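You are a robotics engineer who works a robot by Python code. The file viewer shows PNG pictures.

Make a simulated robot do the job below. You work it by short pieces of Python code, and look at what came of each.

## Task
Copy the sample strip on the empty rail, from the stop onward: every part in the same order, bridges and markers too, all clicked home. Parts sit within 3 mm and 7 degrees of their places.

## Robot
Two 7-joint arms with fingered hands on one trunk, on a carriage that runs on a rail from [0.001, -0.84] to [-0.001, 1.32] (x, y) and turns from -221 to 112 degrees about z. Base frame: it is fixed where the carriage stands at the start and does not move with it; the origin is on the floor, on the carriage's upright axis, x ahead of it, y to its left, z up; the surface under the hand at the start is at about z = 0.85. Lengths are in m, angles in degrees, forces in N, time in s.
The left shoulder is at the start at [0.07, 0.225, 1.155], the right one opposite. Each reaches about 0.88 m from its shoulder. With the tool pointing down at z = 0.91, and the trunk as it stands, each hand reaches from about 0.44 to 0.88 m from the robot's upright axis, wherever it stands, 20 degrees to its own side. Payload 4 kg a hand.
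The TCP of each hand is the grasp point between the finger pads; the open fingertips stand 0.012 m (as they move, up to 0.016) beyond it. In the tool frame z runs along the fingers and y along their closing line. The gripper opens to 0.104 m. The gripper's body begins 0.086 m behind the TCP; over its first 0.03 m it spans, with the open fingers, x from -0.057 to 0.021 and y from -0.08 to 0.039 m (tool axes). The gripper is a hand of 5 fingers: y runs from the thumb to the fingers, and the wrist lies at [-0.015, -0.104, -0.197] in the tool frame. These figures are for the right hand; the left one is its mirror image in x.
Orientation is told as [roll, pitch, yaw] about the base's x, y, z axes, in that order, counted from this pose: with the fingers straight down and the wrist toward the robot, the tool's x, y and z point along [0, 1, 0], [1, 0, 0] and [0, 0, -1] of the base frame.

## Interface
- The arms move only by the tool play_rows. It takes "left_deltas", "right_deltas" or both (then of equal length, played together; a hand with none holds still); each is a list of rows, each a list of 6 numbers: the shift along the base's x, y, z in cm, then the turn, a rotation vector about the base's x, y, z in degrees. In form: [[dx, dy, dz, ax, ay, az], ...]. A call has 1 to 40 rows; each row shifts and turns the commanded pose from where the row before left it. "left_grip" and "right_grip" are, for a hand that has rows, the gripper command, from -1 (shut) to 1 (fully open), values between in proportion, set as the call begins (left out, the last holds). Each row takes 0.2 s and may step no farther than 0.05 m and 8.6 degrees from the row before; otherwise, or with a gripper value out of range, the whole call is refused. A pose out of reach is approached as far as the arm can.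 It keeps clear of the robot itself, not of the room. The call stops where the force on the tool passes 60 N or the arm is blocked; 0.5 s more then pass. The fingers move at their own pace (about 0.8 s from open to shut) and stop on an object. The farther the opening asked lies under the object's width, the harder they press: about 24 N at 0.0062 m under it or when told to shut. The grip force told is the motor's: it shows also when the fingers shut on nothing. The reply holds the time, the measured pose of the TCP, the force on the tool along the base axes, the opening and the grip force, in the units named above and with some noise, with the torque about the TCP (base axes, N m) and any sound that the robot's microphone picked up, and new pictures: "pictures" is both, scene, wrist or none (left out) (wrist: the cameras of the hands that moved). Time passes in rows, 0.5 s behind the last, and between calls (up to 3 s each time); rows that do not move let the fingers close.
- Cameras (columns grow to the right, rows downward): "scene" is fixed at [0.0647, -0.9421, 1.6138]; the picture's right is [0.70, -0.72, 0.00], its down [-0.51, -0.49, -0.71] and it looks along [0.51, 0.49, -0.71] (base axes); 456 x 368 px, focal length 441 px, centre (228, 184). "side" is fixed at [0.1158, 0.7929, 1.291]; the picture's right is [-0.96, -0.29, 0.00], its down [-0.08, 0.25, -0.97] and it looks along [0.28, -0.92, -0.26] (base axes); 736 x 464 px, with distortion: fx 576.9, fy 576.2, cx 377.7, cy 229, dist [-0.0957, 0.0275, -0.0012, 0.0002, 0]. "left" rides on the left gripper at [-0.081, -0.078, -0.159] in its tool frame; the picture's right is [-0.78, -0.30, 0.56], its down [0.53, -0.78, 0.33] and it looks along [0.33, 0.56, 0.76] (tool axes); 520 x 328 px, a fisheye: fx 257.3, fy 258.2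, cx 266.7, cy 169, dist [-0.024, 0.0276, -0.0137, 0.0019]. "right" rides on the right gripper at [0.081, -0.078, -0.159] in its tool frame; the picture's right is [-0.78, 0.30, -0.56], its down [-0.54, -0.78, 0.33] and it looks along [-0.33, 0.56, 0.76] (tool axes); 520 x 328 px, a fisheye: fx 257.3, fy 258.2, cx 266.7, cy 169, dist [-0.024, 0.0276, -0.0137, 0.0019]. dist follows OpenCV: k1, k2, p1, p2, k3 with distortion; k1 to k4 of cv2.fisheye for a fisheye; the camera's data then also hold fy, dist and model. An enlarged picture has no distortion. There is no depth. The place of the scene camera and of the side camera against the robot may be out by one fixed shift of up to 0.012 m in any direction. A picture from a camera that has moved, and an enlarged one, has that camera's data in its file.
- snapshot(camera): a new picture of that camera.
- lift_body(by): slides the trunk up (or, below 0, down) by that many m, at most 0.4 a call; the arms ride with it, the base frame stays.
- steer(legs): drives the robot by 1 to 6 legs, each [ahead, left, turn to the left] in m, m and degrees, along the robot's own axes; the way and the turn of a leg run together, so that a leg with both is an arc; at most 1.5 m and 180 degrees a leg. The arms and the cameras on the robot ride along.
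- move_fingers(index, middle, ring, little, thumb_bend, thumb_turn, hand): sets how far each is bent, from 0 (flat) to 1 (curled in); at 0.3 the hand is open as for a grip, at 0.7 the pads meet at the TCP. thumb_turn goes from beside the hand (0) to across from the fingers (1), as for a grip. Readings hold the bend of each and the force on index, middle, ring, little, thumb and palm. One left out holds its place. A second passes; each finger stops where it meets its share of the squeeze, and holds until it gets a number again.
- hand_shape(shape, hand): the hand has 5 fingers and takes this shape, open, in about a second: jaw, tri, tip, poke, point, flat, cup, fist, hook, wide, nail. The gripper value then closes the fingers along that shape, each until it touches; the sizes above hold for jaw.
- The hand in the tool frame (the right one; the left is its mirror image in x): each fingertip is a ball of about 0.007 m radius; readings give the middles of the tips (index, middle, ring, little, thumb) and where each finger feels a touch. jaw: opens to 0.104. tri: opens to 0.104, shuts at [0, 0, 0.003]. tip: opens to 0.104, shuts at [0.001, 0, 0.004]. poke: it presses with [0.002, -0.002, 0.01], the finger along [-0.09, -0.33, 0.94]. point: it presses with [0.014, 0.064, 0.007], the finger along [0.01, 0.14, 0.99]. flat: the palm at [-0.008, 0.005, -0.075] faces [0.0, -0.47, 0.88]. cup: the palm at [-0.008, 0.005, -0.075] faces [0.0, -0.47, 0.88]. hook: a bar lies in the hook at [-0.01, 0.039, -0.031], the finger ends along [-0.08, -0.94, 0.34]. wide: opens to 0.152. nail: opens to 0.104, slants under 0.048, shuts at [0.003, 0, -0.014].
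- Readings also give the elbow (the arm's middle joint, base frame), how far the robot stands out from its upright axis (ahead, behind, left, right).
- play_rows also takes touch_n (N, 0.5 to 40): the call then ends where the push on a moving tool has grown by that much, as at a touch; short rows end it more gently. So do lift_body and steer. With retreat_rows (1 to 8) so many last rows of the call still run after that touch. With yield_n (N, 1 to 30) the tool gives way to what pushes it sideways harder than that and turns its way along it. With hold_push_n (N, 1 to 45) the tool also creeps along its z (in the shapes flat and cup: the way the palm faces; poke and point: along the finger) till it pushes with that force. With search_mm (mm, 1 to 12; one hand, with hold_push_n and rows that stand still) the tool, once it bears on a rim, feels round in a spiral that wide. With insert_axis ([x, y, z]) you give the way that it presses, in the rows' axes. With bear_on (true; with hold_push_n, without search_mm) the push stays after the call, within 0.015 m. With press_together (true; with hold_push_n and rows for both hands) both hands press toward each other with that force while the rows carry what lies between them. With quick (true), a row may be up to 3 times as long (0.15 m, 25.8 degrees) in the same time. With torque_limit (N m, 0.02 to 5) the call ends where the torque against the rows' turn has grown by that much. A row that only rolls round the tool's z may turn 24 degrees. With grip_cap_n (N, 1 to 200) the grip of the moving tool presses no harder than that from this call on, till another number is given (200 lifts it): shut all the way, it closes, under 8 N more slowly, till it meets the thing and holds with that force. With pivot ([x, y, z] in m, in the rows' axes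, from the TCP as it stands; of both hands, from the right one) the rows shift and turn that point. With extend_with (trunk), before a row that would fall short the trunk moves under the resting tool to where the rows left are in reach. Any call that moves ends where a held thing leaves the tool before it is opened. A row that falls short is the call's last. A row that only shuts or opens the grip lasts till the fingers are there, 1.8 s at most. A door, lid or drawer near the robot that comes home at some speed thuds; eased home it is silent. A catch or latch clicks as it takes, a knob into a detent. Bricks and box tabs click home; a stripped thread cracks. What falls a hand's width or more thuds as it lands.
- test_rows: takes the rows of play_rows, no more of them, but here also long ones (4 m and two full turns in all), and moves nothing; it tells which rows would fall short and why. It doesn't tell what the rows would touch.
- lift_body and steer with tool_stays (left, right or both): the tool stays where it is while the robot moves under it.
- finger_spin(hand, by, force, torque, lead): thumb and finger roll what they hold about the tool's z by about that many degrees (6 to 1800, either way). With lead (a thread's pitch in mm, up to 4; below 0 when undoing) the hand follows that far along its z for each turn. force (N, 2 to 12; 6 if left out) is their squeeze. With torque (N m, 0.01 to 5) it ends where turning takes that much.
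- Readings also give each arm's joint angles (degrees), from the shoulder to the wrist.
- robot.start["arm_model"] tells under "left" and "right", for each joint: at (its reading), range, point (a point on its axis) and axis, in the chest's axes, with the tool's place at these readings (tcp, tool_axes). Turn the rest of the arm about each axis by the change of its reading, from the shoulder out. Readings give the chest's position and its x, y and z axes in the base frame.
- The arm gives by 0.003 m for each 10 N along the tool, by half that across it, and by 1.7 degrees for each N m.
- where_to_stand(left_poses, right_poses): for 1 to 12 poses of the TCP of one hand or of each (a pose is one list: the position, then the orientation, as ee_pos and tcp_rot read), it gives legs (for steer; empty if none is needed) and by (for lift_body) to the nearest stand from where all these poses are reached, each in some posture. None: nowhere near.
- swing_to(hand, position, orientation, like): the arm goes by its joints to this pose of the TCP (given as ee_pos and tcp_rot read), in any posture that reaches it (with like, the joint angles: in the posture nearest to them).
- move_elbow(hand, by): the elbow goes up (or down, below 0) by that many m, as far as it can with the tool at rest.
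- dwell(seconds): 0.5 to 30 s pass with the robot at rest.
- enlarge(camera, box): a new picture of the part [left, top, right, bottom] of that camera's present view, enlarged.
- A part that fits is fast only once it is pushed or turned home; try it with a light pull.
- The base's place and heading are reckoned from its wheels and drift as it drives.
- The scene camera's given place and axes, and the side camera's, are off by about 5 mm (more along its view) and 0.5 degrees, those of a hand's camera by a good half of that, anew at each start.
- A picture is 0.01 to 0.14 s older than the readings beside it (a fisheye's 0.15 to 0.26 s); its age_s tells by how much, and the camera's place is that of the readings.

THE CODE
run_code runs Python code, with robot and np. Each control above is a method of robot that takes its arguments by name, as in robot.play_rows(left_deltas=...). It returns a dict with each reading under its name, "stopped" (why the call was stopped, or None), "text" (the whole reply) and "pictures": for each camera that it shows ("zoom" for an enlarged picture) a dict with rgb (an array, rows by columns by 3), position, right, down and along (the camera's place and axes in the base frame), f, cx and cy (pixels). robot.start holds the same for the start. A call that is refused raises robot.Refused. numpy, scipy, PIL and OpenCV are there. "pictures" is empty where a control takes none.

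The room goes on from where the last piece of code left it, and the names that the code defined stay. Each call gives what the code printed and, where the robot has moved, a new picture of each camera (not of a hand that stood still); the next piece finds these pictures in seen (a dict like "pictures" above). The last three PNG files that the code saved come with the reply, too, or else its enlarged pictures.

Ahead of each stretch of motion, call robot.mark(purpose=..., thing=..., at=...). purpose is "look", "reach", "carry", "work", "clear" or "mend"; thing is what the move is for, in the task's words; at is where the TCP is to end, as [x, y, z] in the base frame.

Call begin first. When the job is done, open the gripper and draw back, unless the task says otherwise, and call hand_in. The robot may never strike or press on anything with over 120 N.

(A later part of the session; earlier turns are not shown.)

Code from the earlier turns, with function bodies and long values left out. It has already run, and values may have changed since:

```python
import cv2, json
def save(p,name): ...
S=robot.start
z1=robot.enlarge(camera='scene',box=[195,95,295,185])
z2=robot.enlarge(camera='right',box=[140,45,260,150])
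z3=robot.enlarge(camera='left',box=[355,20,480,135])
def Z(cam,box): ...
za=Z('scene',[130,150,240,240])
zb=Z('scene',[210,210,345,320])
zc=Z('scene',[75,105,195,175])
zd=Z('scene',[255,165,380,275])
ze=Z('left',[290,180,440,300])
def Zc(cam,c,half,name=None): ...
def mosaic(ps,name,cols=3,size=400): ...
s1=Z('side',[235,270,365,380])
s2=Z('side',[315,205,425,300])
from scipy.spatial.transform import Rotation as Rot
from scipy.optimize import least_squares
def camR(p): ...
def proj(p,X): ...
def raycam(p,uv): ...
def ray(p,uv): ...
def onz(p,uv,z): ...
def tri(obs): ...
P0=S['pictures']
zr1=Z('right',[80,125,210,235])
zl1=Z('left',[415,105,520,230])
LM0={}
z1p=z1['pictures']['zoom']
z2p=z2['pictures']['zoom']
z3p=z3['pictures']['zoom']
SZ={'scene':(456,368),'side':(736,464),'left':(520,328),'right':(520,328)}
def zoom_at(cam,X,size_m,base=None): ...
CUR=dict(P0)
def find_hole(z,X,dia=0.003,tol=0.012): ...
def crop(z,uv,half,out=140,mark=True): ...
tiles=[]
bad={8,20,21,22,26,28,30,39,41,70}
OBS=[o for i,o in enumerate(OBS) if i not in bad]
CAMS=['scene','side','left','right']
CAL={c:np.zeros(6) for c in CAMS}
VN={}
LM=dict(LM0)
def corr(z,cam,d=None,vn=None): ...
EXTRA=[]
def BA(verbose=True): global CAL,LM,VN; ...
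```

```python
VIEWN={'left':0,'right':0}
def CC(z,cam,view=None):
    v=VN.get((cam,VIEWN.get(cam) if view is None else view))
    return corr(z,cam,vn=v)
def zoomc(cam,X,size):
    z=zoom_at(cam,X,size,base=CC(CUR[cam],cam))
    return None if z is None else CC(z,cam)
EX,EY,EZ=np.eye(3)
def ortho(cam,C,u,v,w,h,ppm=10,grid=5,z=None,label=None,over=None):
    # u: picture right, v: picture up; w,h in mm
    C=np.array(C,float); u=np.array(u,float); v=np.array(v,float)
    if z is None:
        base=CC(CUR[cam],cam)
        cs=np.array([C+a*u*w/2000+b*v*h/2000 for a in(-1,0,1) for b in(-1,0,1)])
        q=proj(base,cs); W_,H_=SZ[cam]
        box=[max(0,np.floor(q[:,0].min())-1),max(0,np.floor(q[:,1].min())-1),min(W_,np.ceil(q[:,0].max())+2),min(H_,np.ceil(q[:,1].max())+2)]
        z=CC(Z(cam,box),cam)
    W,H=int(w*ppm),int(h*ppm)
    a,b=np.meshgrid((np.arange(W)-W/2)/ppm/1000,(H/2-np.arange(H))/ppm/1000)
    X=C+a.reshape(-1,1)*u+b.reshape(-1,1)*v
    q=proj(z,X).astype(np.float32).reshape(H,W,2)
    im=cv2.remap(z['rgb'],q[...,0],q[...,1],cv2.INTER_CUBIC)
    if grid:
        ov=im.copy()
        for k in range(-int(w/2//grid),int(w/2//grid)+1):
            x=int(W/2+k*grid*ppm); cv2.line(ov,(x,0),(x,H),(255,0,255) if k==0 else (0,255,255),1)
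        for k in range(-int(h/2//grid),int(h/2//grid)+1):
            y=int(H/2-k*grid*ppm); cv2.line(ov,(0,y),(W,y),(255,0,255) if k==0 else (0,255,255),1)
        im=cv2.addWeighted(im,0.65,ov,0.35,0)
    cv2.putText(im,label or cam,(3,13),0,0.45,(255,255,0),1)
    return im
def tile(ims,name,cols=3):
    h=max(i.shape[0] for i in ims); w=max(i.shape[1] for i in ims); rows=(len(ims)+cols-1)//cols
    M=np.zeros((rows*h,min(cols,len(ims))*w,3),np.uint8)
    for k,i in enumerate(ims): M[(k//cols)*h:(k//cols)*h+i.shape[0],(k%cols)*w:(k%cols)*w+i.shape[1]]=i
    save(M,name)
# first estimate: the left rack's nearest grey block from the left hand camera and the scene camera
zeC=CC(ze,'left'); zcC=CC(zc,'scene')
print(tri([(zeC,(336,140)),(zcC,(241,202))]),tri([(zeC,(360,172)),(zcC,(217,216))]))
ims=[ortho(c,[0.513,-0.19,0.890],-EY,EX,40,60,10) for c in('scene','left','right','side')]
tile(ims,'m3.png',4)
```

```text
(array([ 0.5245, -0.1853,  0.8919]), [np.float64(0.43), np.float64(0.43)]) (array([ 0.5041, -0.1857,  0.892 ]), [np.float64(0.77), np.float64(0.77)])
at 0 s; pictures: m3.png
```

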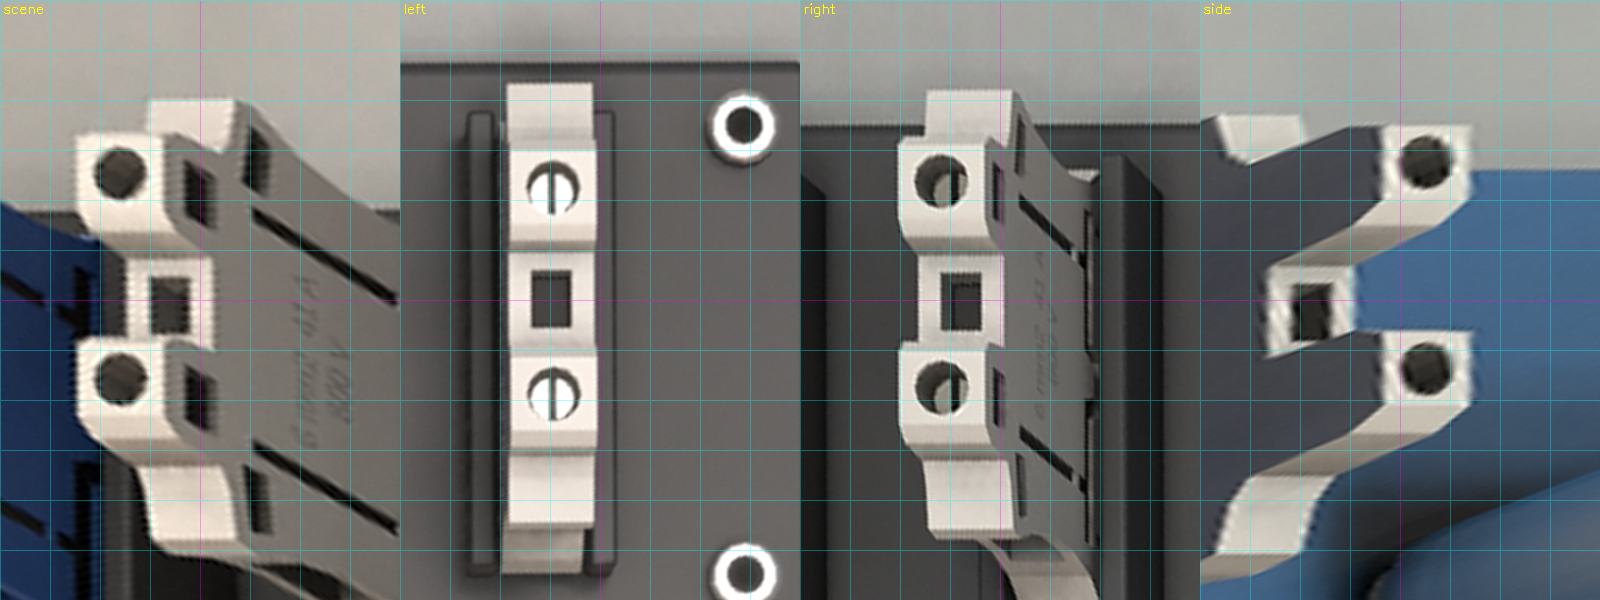

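```python
a=ortho('scene',[0.5135,-0.1852-0.0043,0.875],EX,EZ,60,50,10,label='block face -y')
s1C=CC(s1,'side')
print(onz(s1C,(224,269),0.893),onz(s1C,(270,277),0.893))
yb=onz(s1C,(224,269),0.893)[1]
b=ortho('side',[0.5128,yb+0.0043,0.875],EX,EZ,60,50,10,label='blue face +y')
c=ortho('side',[0.514,-0.2755,0.880],EX,EZ,60,50,10,label='rail end')
tile([a,b,c],'m3.png',3)
ims=[ortho(c,[0.514,-0.290,0.8835],-EY,EX,50,50,8) for c in('scene','left','right','side')]
tile(ims,'m4.png',4)
ims=[ortho(c,[0.514,-0.435,0.8835],-EY,EX,50,50,8) for c in('scene','right','side')]
tile(ims,'m5.png',4)
```

```text
[0.5211 0.0665 0.893 ] [0.5014 0.0677 0.893 ]
at 0 s; pictures: m3.png, m4.png, m5.png
```

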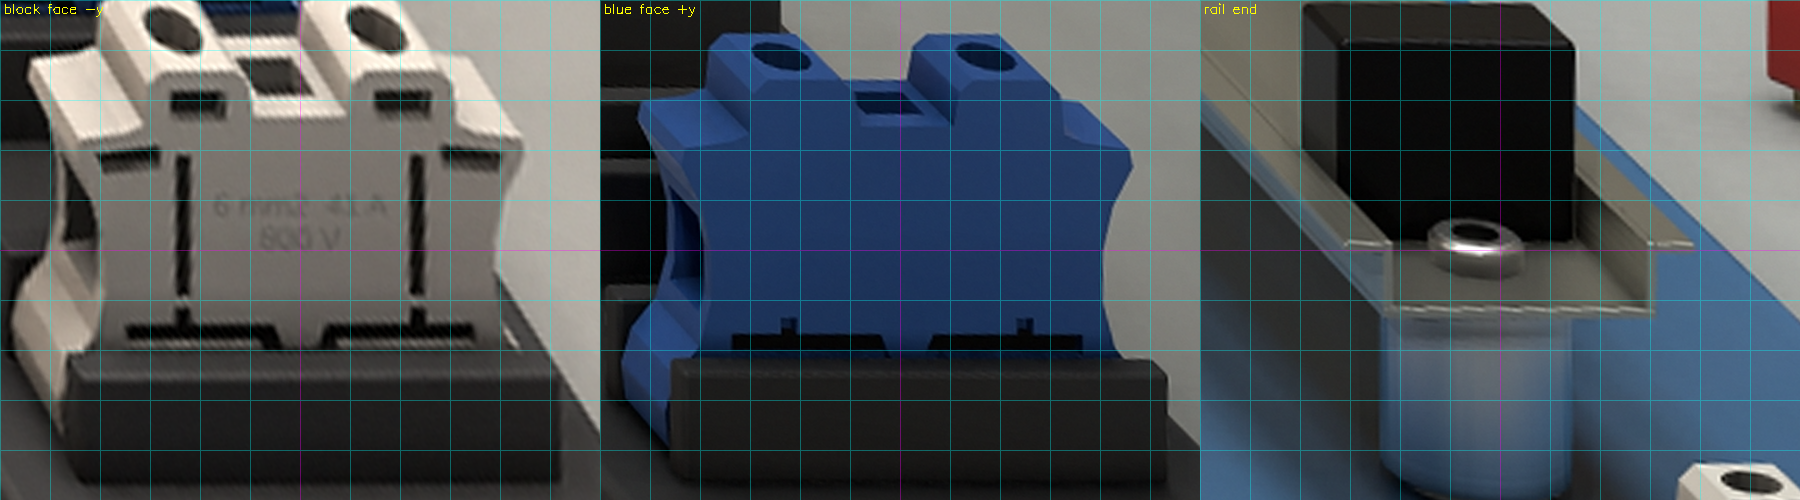

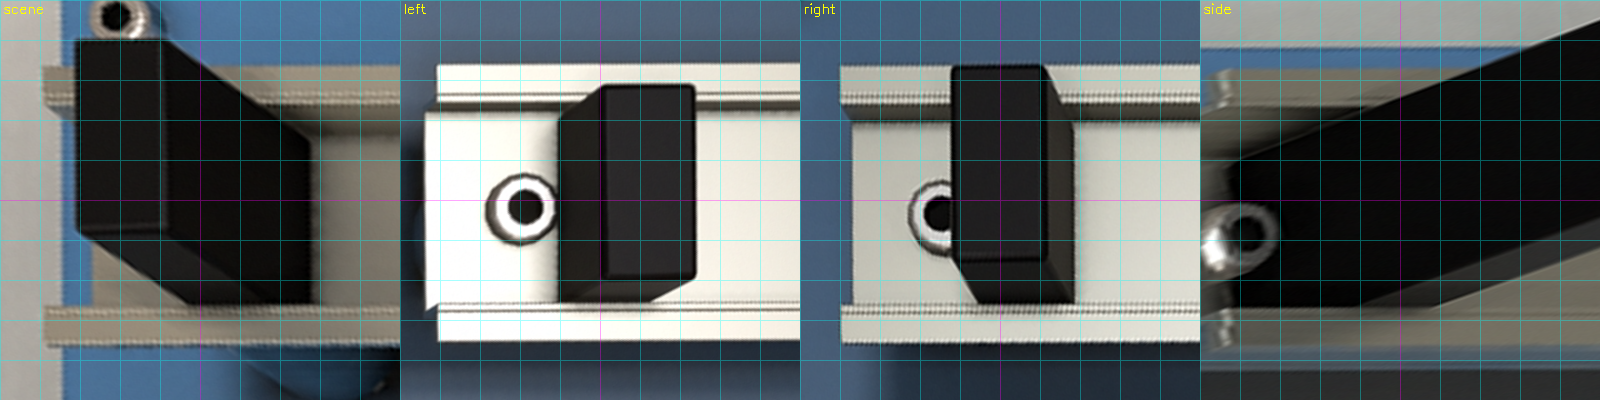

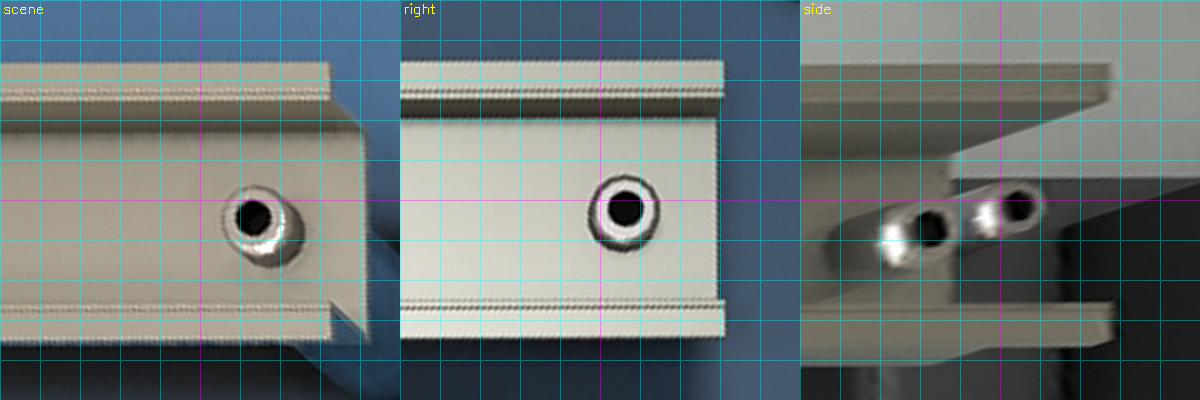

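```python
def rigid(A,B):
    A=np.array(A);B=np.array(B); a=A.mean(0); b=B.mean(0)
    R=Rot.align_vectors(B-b,A-a)[0].as_matrix(); return R,b-R@a
def frames():
    global R_RS,t_RS,RO,RU,RV
    R_RS,t_RS=rigid([LM[k] for k in('RA','RB','RC','RD')],[LM[k] for k in('S1','S2','S3','S4')])
    RU=(LM['RD']+LM['RC']-LM['RA']-LM['RB']); RU[2]=0; RU/=np.linalg.norm(RU)   # along the rail, from the stop onward
    RV=np.cross(EZ,RU)  # across, away from the robot
    RO=np.mean([LM[k] for k in('RA','RB','RC','RD')],0)  # plate centre, at screw-top height
frames(); print(RO,RU,RV)
def RP(u,v,h): return RO+RU*u/1000+RV*v/1000+EZ*h/1000
def SP(u,v,h): return R_RS@RP(u,v,h)+t_RS
def toR(X): d=np.array(X)-RO; return np.array([d@RU,d@RV,d[2]])*1000
def toS(X): return toR(R_RS.T@(np.array(X)-t_RS))
print(toR(LM['RS2']),toS(LM['S6']),toR(LM['RS1']))
su,sv,sh=R_RS@RU,R_RS@RV,R_RS@EZ
H0=25.2+33
ims=[ortho(c,SP(0,0,H0),su,sv,160,56,10,label=c+' h=%g'%H0) for c in('right','scene','left')]
tile(ims,'m3.png',1)
```

```text
[ 0.5141 -0.3602  0.8578] [ 0.0038 -1.      0.    ] [ 1.      0.0038 -0.    ]
[78.438   0.0012 21.6111] [78.4359 -0.0201 21.5781] [-78.4694  -0.022   21.6111]
at 0 s; pictures: m3.png
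```

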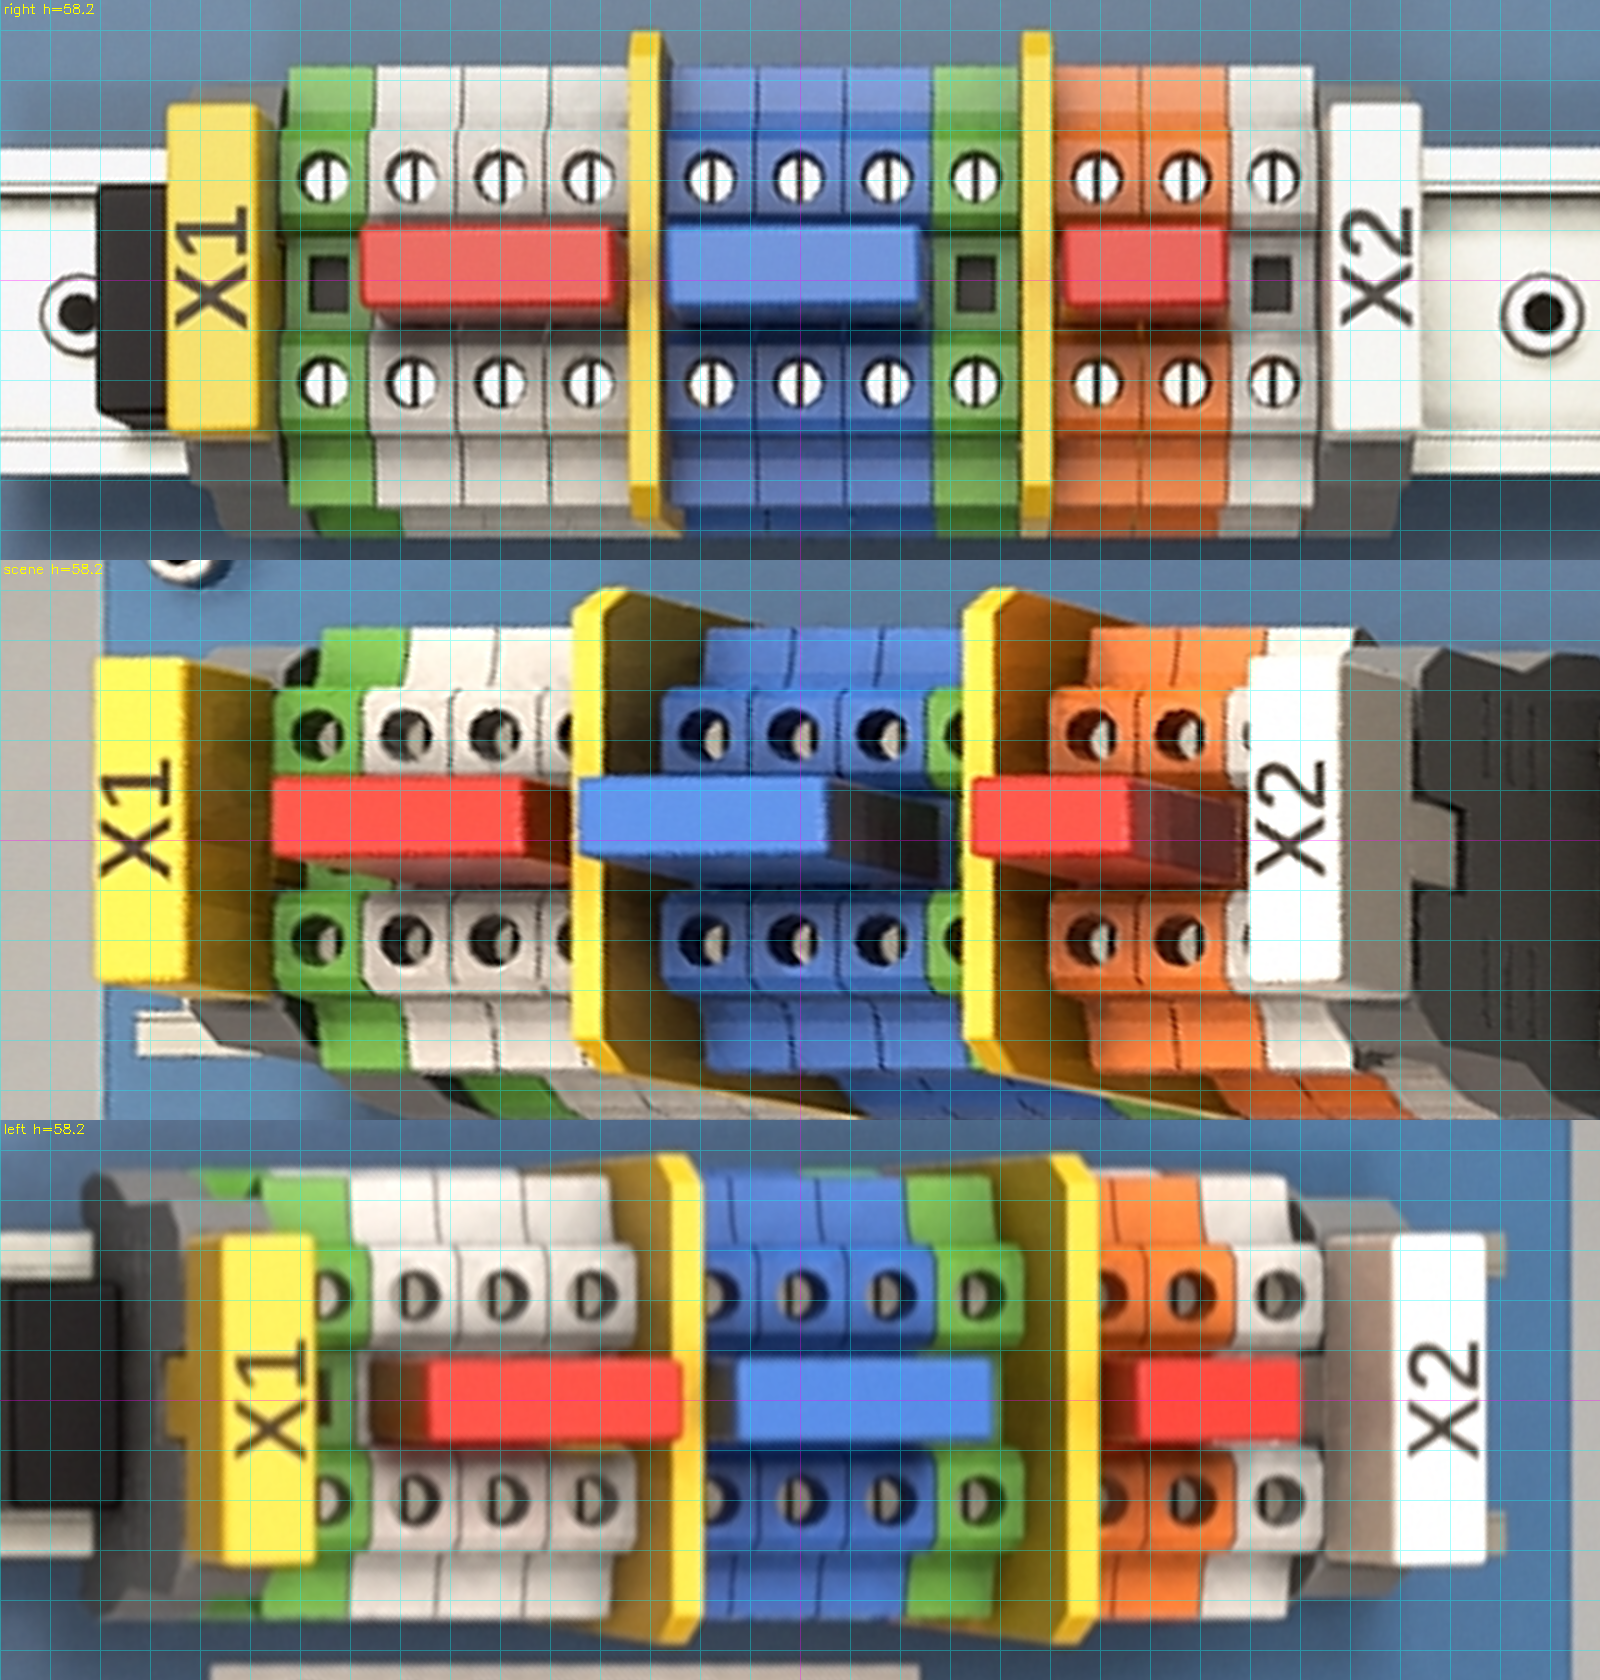

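```python
a=ortho('side',SP(-62,0,48),sv,sh,64,64,10,label='sample face u=-62, h0=48')
b=ortho('scene',SP(61.6,0,48),sv,sh,64,64,10,label='sample face u=61.6')
tile([a,b],'m3.png',2)
m1=[Zc('scene',c,18) for c in [(183,137),(219,181),(312,185),(353,198),(314,231),(292,241),(352,324)]]
m1=[CC(z,'scene') for z in m1]
LO={}
for nm,z,uv,h in zip(['clampA','red2','red3','clampB','X1','blue3','X2'],m1,[(228,120),(231,158),(235,155),(246,128),(228,165),(228,165),(232,168)],[0.882,0.868,0.868,0.882,0.873,0.868,0.868]):
    LO[nm]=onz(z,uv,h); print(nm,LO[nm])
ims=[]
for nm in ['clampA','clampB']:
    for c in ('scene','left','right'):
        try: ims.append(ortho(c,LO[nm],-EY,EX,56,56,9,label=f'{nm} {c}'))
        except Exception as e: ims.append(np.zeros((504,504,3),np.uint8)); print(nm,c,e)
tile(ims,'m4.png',3)
```

```text
clampA [ 0.6501 -0.2124  0.882 ]
red2 [ 0.5988 -0.4004  0.868 ]
red3 [ 0.7462 -0.5686  0.868 ]
clampB [ 0.7733 -0.665   0.882 ]
X1 [ 0.6267 -0.6597  0.873 ]
blue3 [ 0.5758 -0.6409  0.868 ]
X2 [ 0.5025 -0.8374  0.868 ]
at 0 s; pictures: m3.png, m4.png
```

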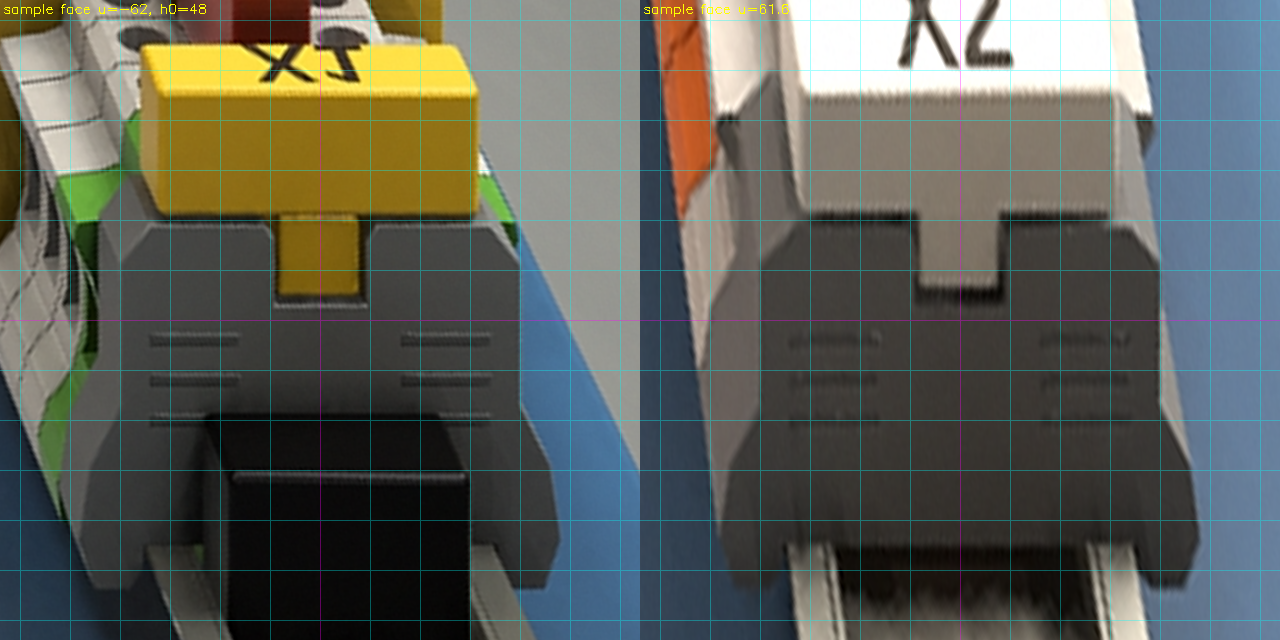

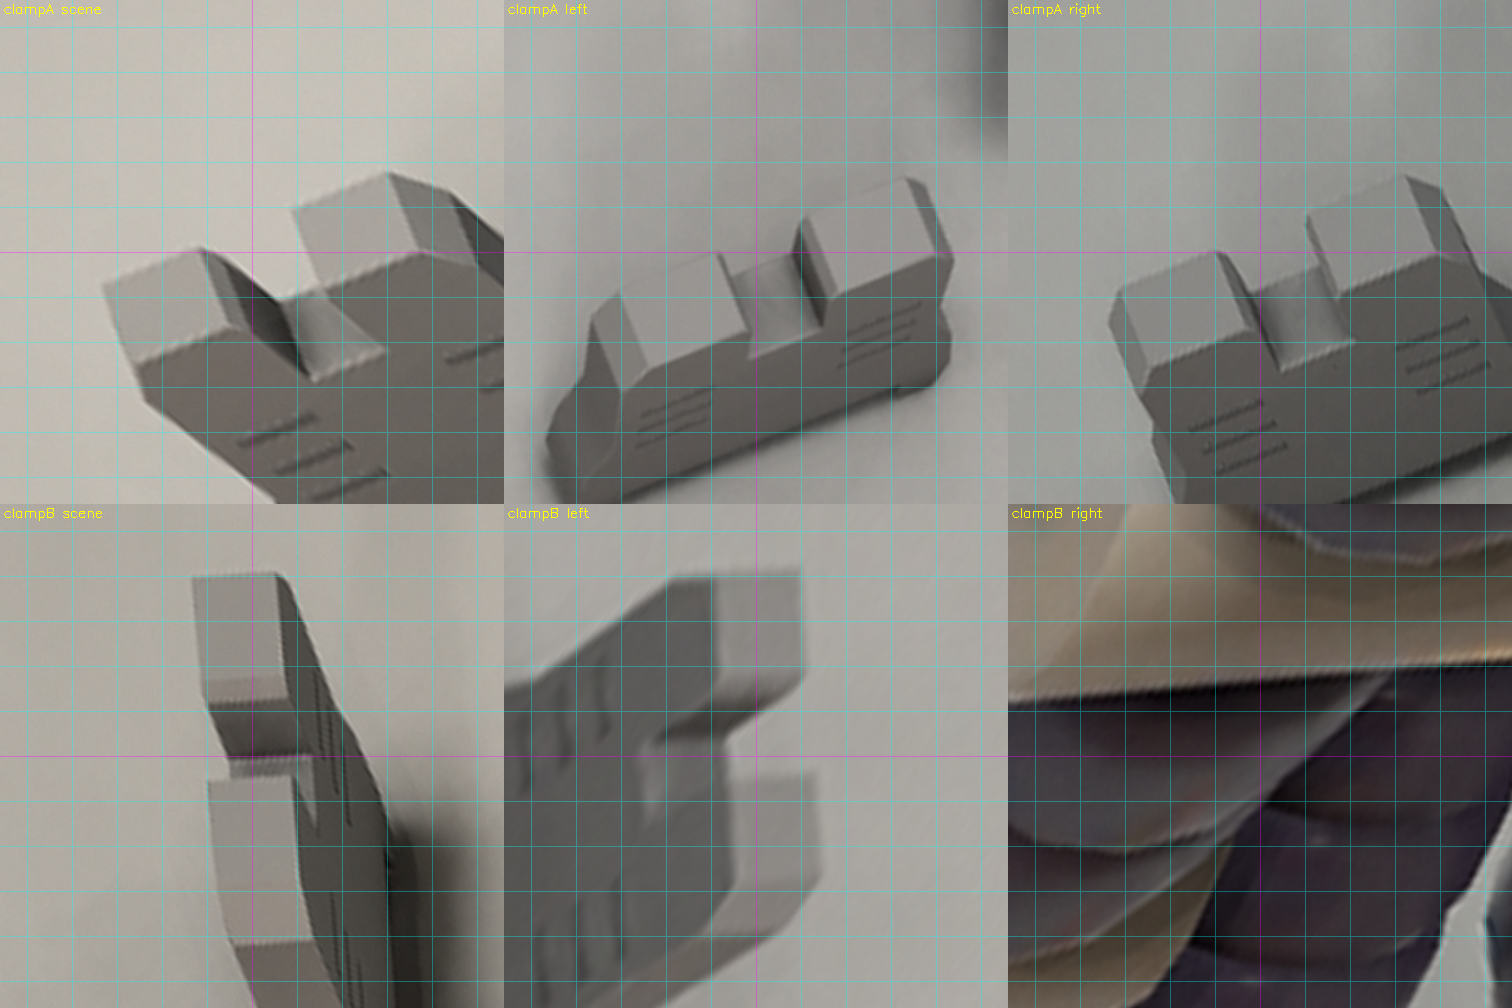

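```python
def views(C,w,ppm,cams=('scene','left','right','side'),label=''):
    out=[]
    for c in cams:
        try:
            uv=proj(CC(CUR[c],c),np.array(C,float)); W_,H_=SZ[c]
            assert 0<uv[0]<W_ and 0<uv[1]<H_
            out.append(ortho(c,C,-EY,EX,w,w,ppm,label=f'{label} {c} {np.round(C,4)}'))
        except Exception as e: out.append(np.zeros((int(w*ppm),int(w*ppm),3),np.uint8))
    return out
ims=views([0.645,-0.215,0.885],46,9,label='cA')+views([0.772,-0.667,0.885],46,9,label='cB')+views([0.5025,-0.8374,0.869],46,9,label='X2')
tile(ims,'m3.png',4)
ims=views([0.5988,-0.4004,0.869],40,10,label='r2')+views([0.7462,-0.5686,0.869],40,10,label='r3')+views([0.5758,-0.6409,0.869],40,10,label='b3')+views([0.6267,-0.6597,0.875],40,10,label='X1')
tile(ims,'m4.png',4)
```

```text
at 0 s; pictures: m3.png, m4.png
```

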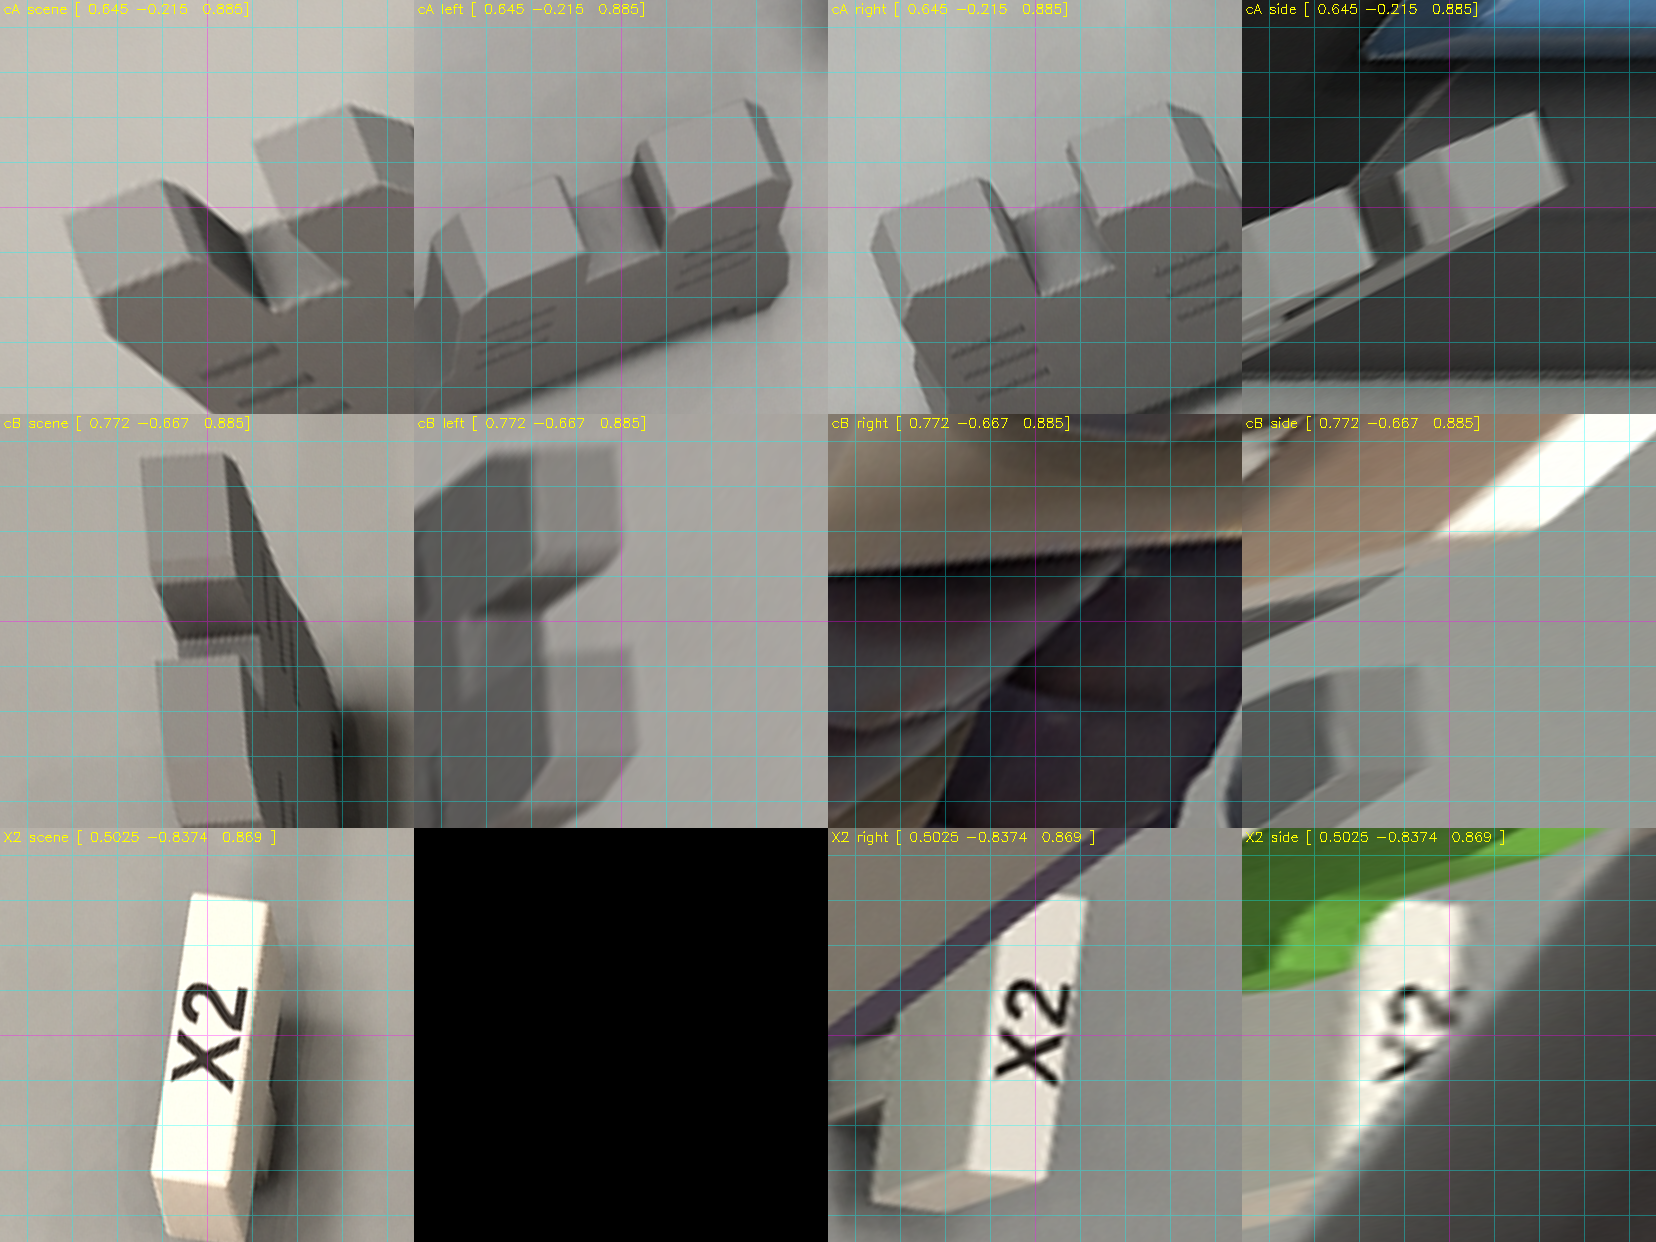

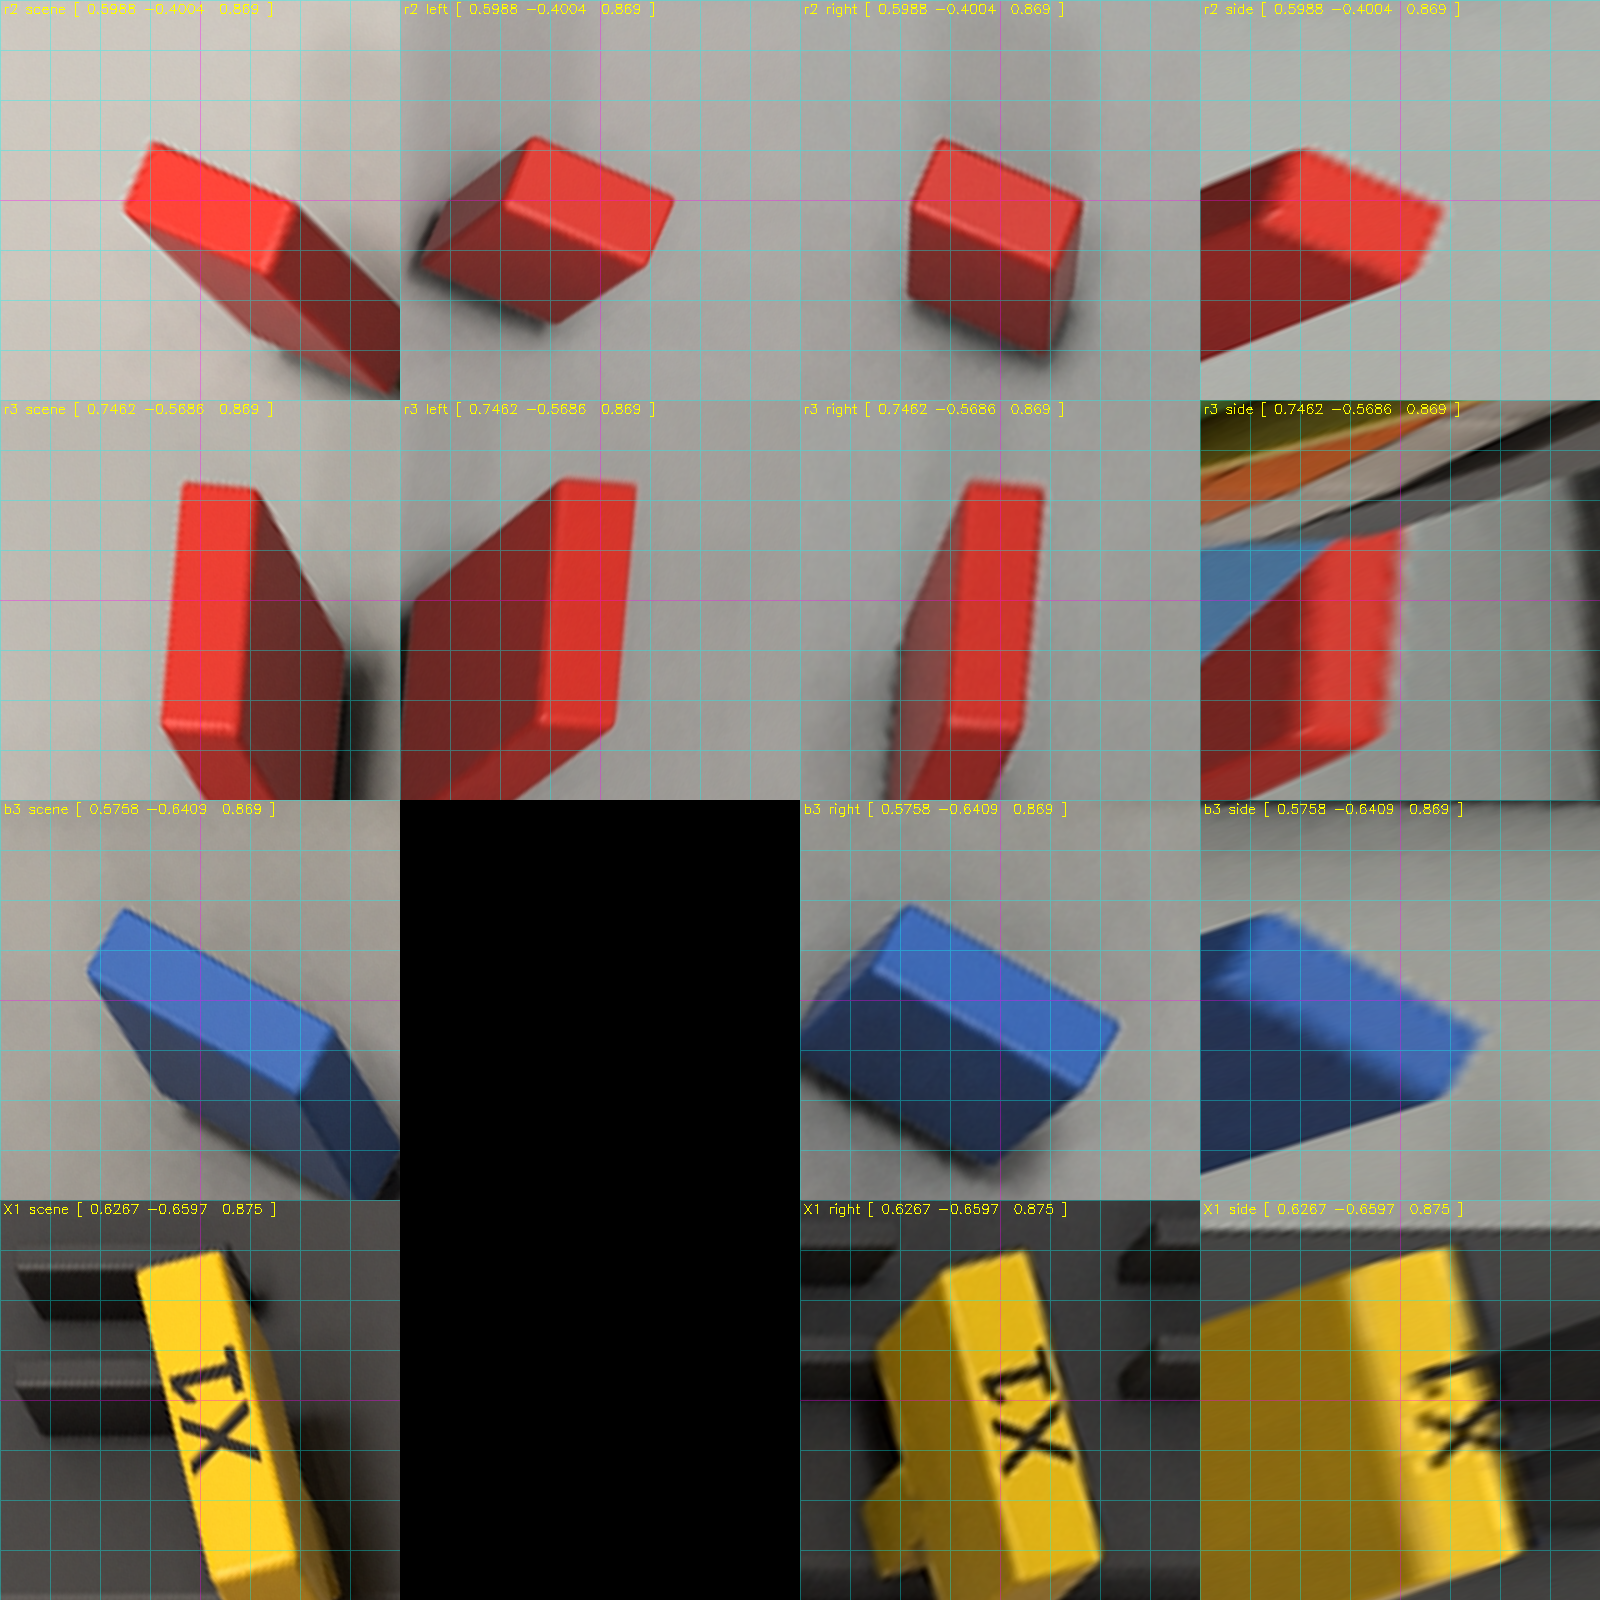

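```python
AM=S['arm_model']; print(json.dumps(AM['right'],default=lambda o:np.array(o).tolist()))
poses=dict(rail0=[0.514,-0.30,0.905,0,0,0],rail1=[0.514,-0.42,0.905,0,0,0],L0=[0.513,-0.185,0.88,0,0,0],L7=[0.512,0.067,0.88,0,0,0],Q7=[0.515,-0.755,0.88,0,0,0],
 cA=[0.647,-0.215,0.875,0,0,-69],cB=[0.772,-0.665,0.875,0,0,4],X2=[0.5025,-0.8376,0.866,0,0,-8],X1=[0.626,-0.662,0.872,0,0,14],r2=[0.599,-0.40,0.866,0,0,-24],b3=[0.576,-0.641,0.866,0,0,-30],r3=[0.746,-0.569,0.866,0,0,85],r3b=[0.746,-0.569,0.866,0,0,-95])
for k,p in poses.items():
    r=robot.where_to_stand(right_poses=[p]); print(k,r['text'])
r=robot.where_to_stand(right_poses=[p for k,p in poses.items() if k!='r3b']); print(r['text'])
r=robot.where_to_stand(right_poses=[p for k,p in poses.items() if k!='r3']); print(r['text'])
```

```text
{"at": [13.4, 94.17, 28.08, 106.95, 94.97, -93.1, 18.9], "range": [[-66.0, 170.0], [-23.0, 147.0], [-147.0, 147.0], [2.0, 144.0], [-164.0, 164.0], [-115.0, 115.0], [-172.0, 172.0]], "point": [[0.07, -0.155, 0.0], [0.07, -0.225, 0.0], [0.0682, -0.3267, 0.0072], [0.0792, -0.5634, 0.0373], [0.1572, -0.5492, 0.1052], [0.3142, -0.4788, 0.2383], [0.3473, -0.4787, 0.1944]], "axis": [[0.0, -1.0, 0.0], [-0.9728, 0.0, -0.2318], [-0.0169, -0.9973, 0.0708], [-0.6619, 0.0642, 0.7468], [0.7217, 0.3236, 0.6119], [0.259, -0.946, 0.1949], [0.6019, 0.0003, -0.7986]], "slides": [false, false, false, false, false, false, false], "tcp": [0.4187, -0.4637, 0.0411], "tool_axes": [[-0.0003, 1.0, 0.0001], [1.0, 0.0003, 0.0001], [0.0001, 0.0001, -1.0]]}
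rail0 legs: []
by: 0.0
rail1 legs: []
by: 0.0
L0 legs: []
by: 0.0
L7 legs: []
by: 0.0
Q7 legs: [[0.0001, -0.1494, 0.0]]
by: 0.0
cA legs: [[0.0, 0.0, 15.0]]
by: 0.0
cB legs: [[0.0002, -0.3744, 0.0], [0.0, 0.0, 30.0]]
by: 0.0
X2 legs: [[0.0001, -0.2244, 0.0]]
by: 0.0
X1 legs: [[0.0001, -0.2244, 0.0]]
by: 0.0
r2 legs: []
by: 0.0
b3 legs: [[0.0, -0.0744, 0.0]]
by: 0.0
r3 legs: [[0.0003, -0.5244, 0.0], [0.0, 0.0, 60.0]]
by: -0.1
r3b legs: [[0.0002, -0.2994, 0.0], [0.0, 0.0, 60.0]]
by: 0.0
legs: [[0.0002, -0.2994, 0.0], [0.0, 0.0, 30.0]]
by: 0.0
legs: [[0.0001, -0.2244, 0.0], [0.0, 0.0, 30.0]]
by: 0.0
at 0 s; pictures: scene, side
```

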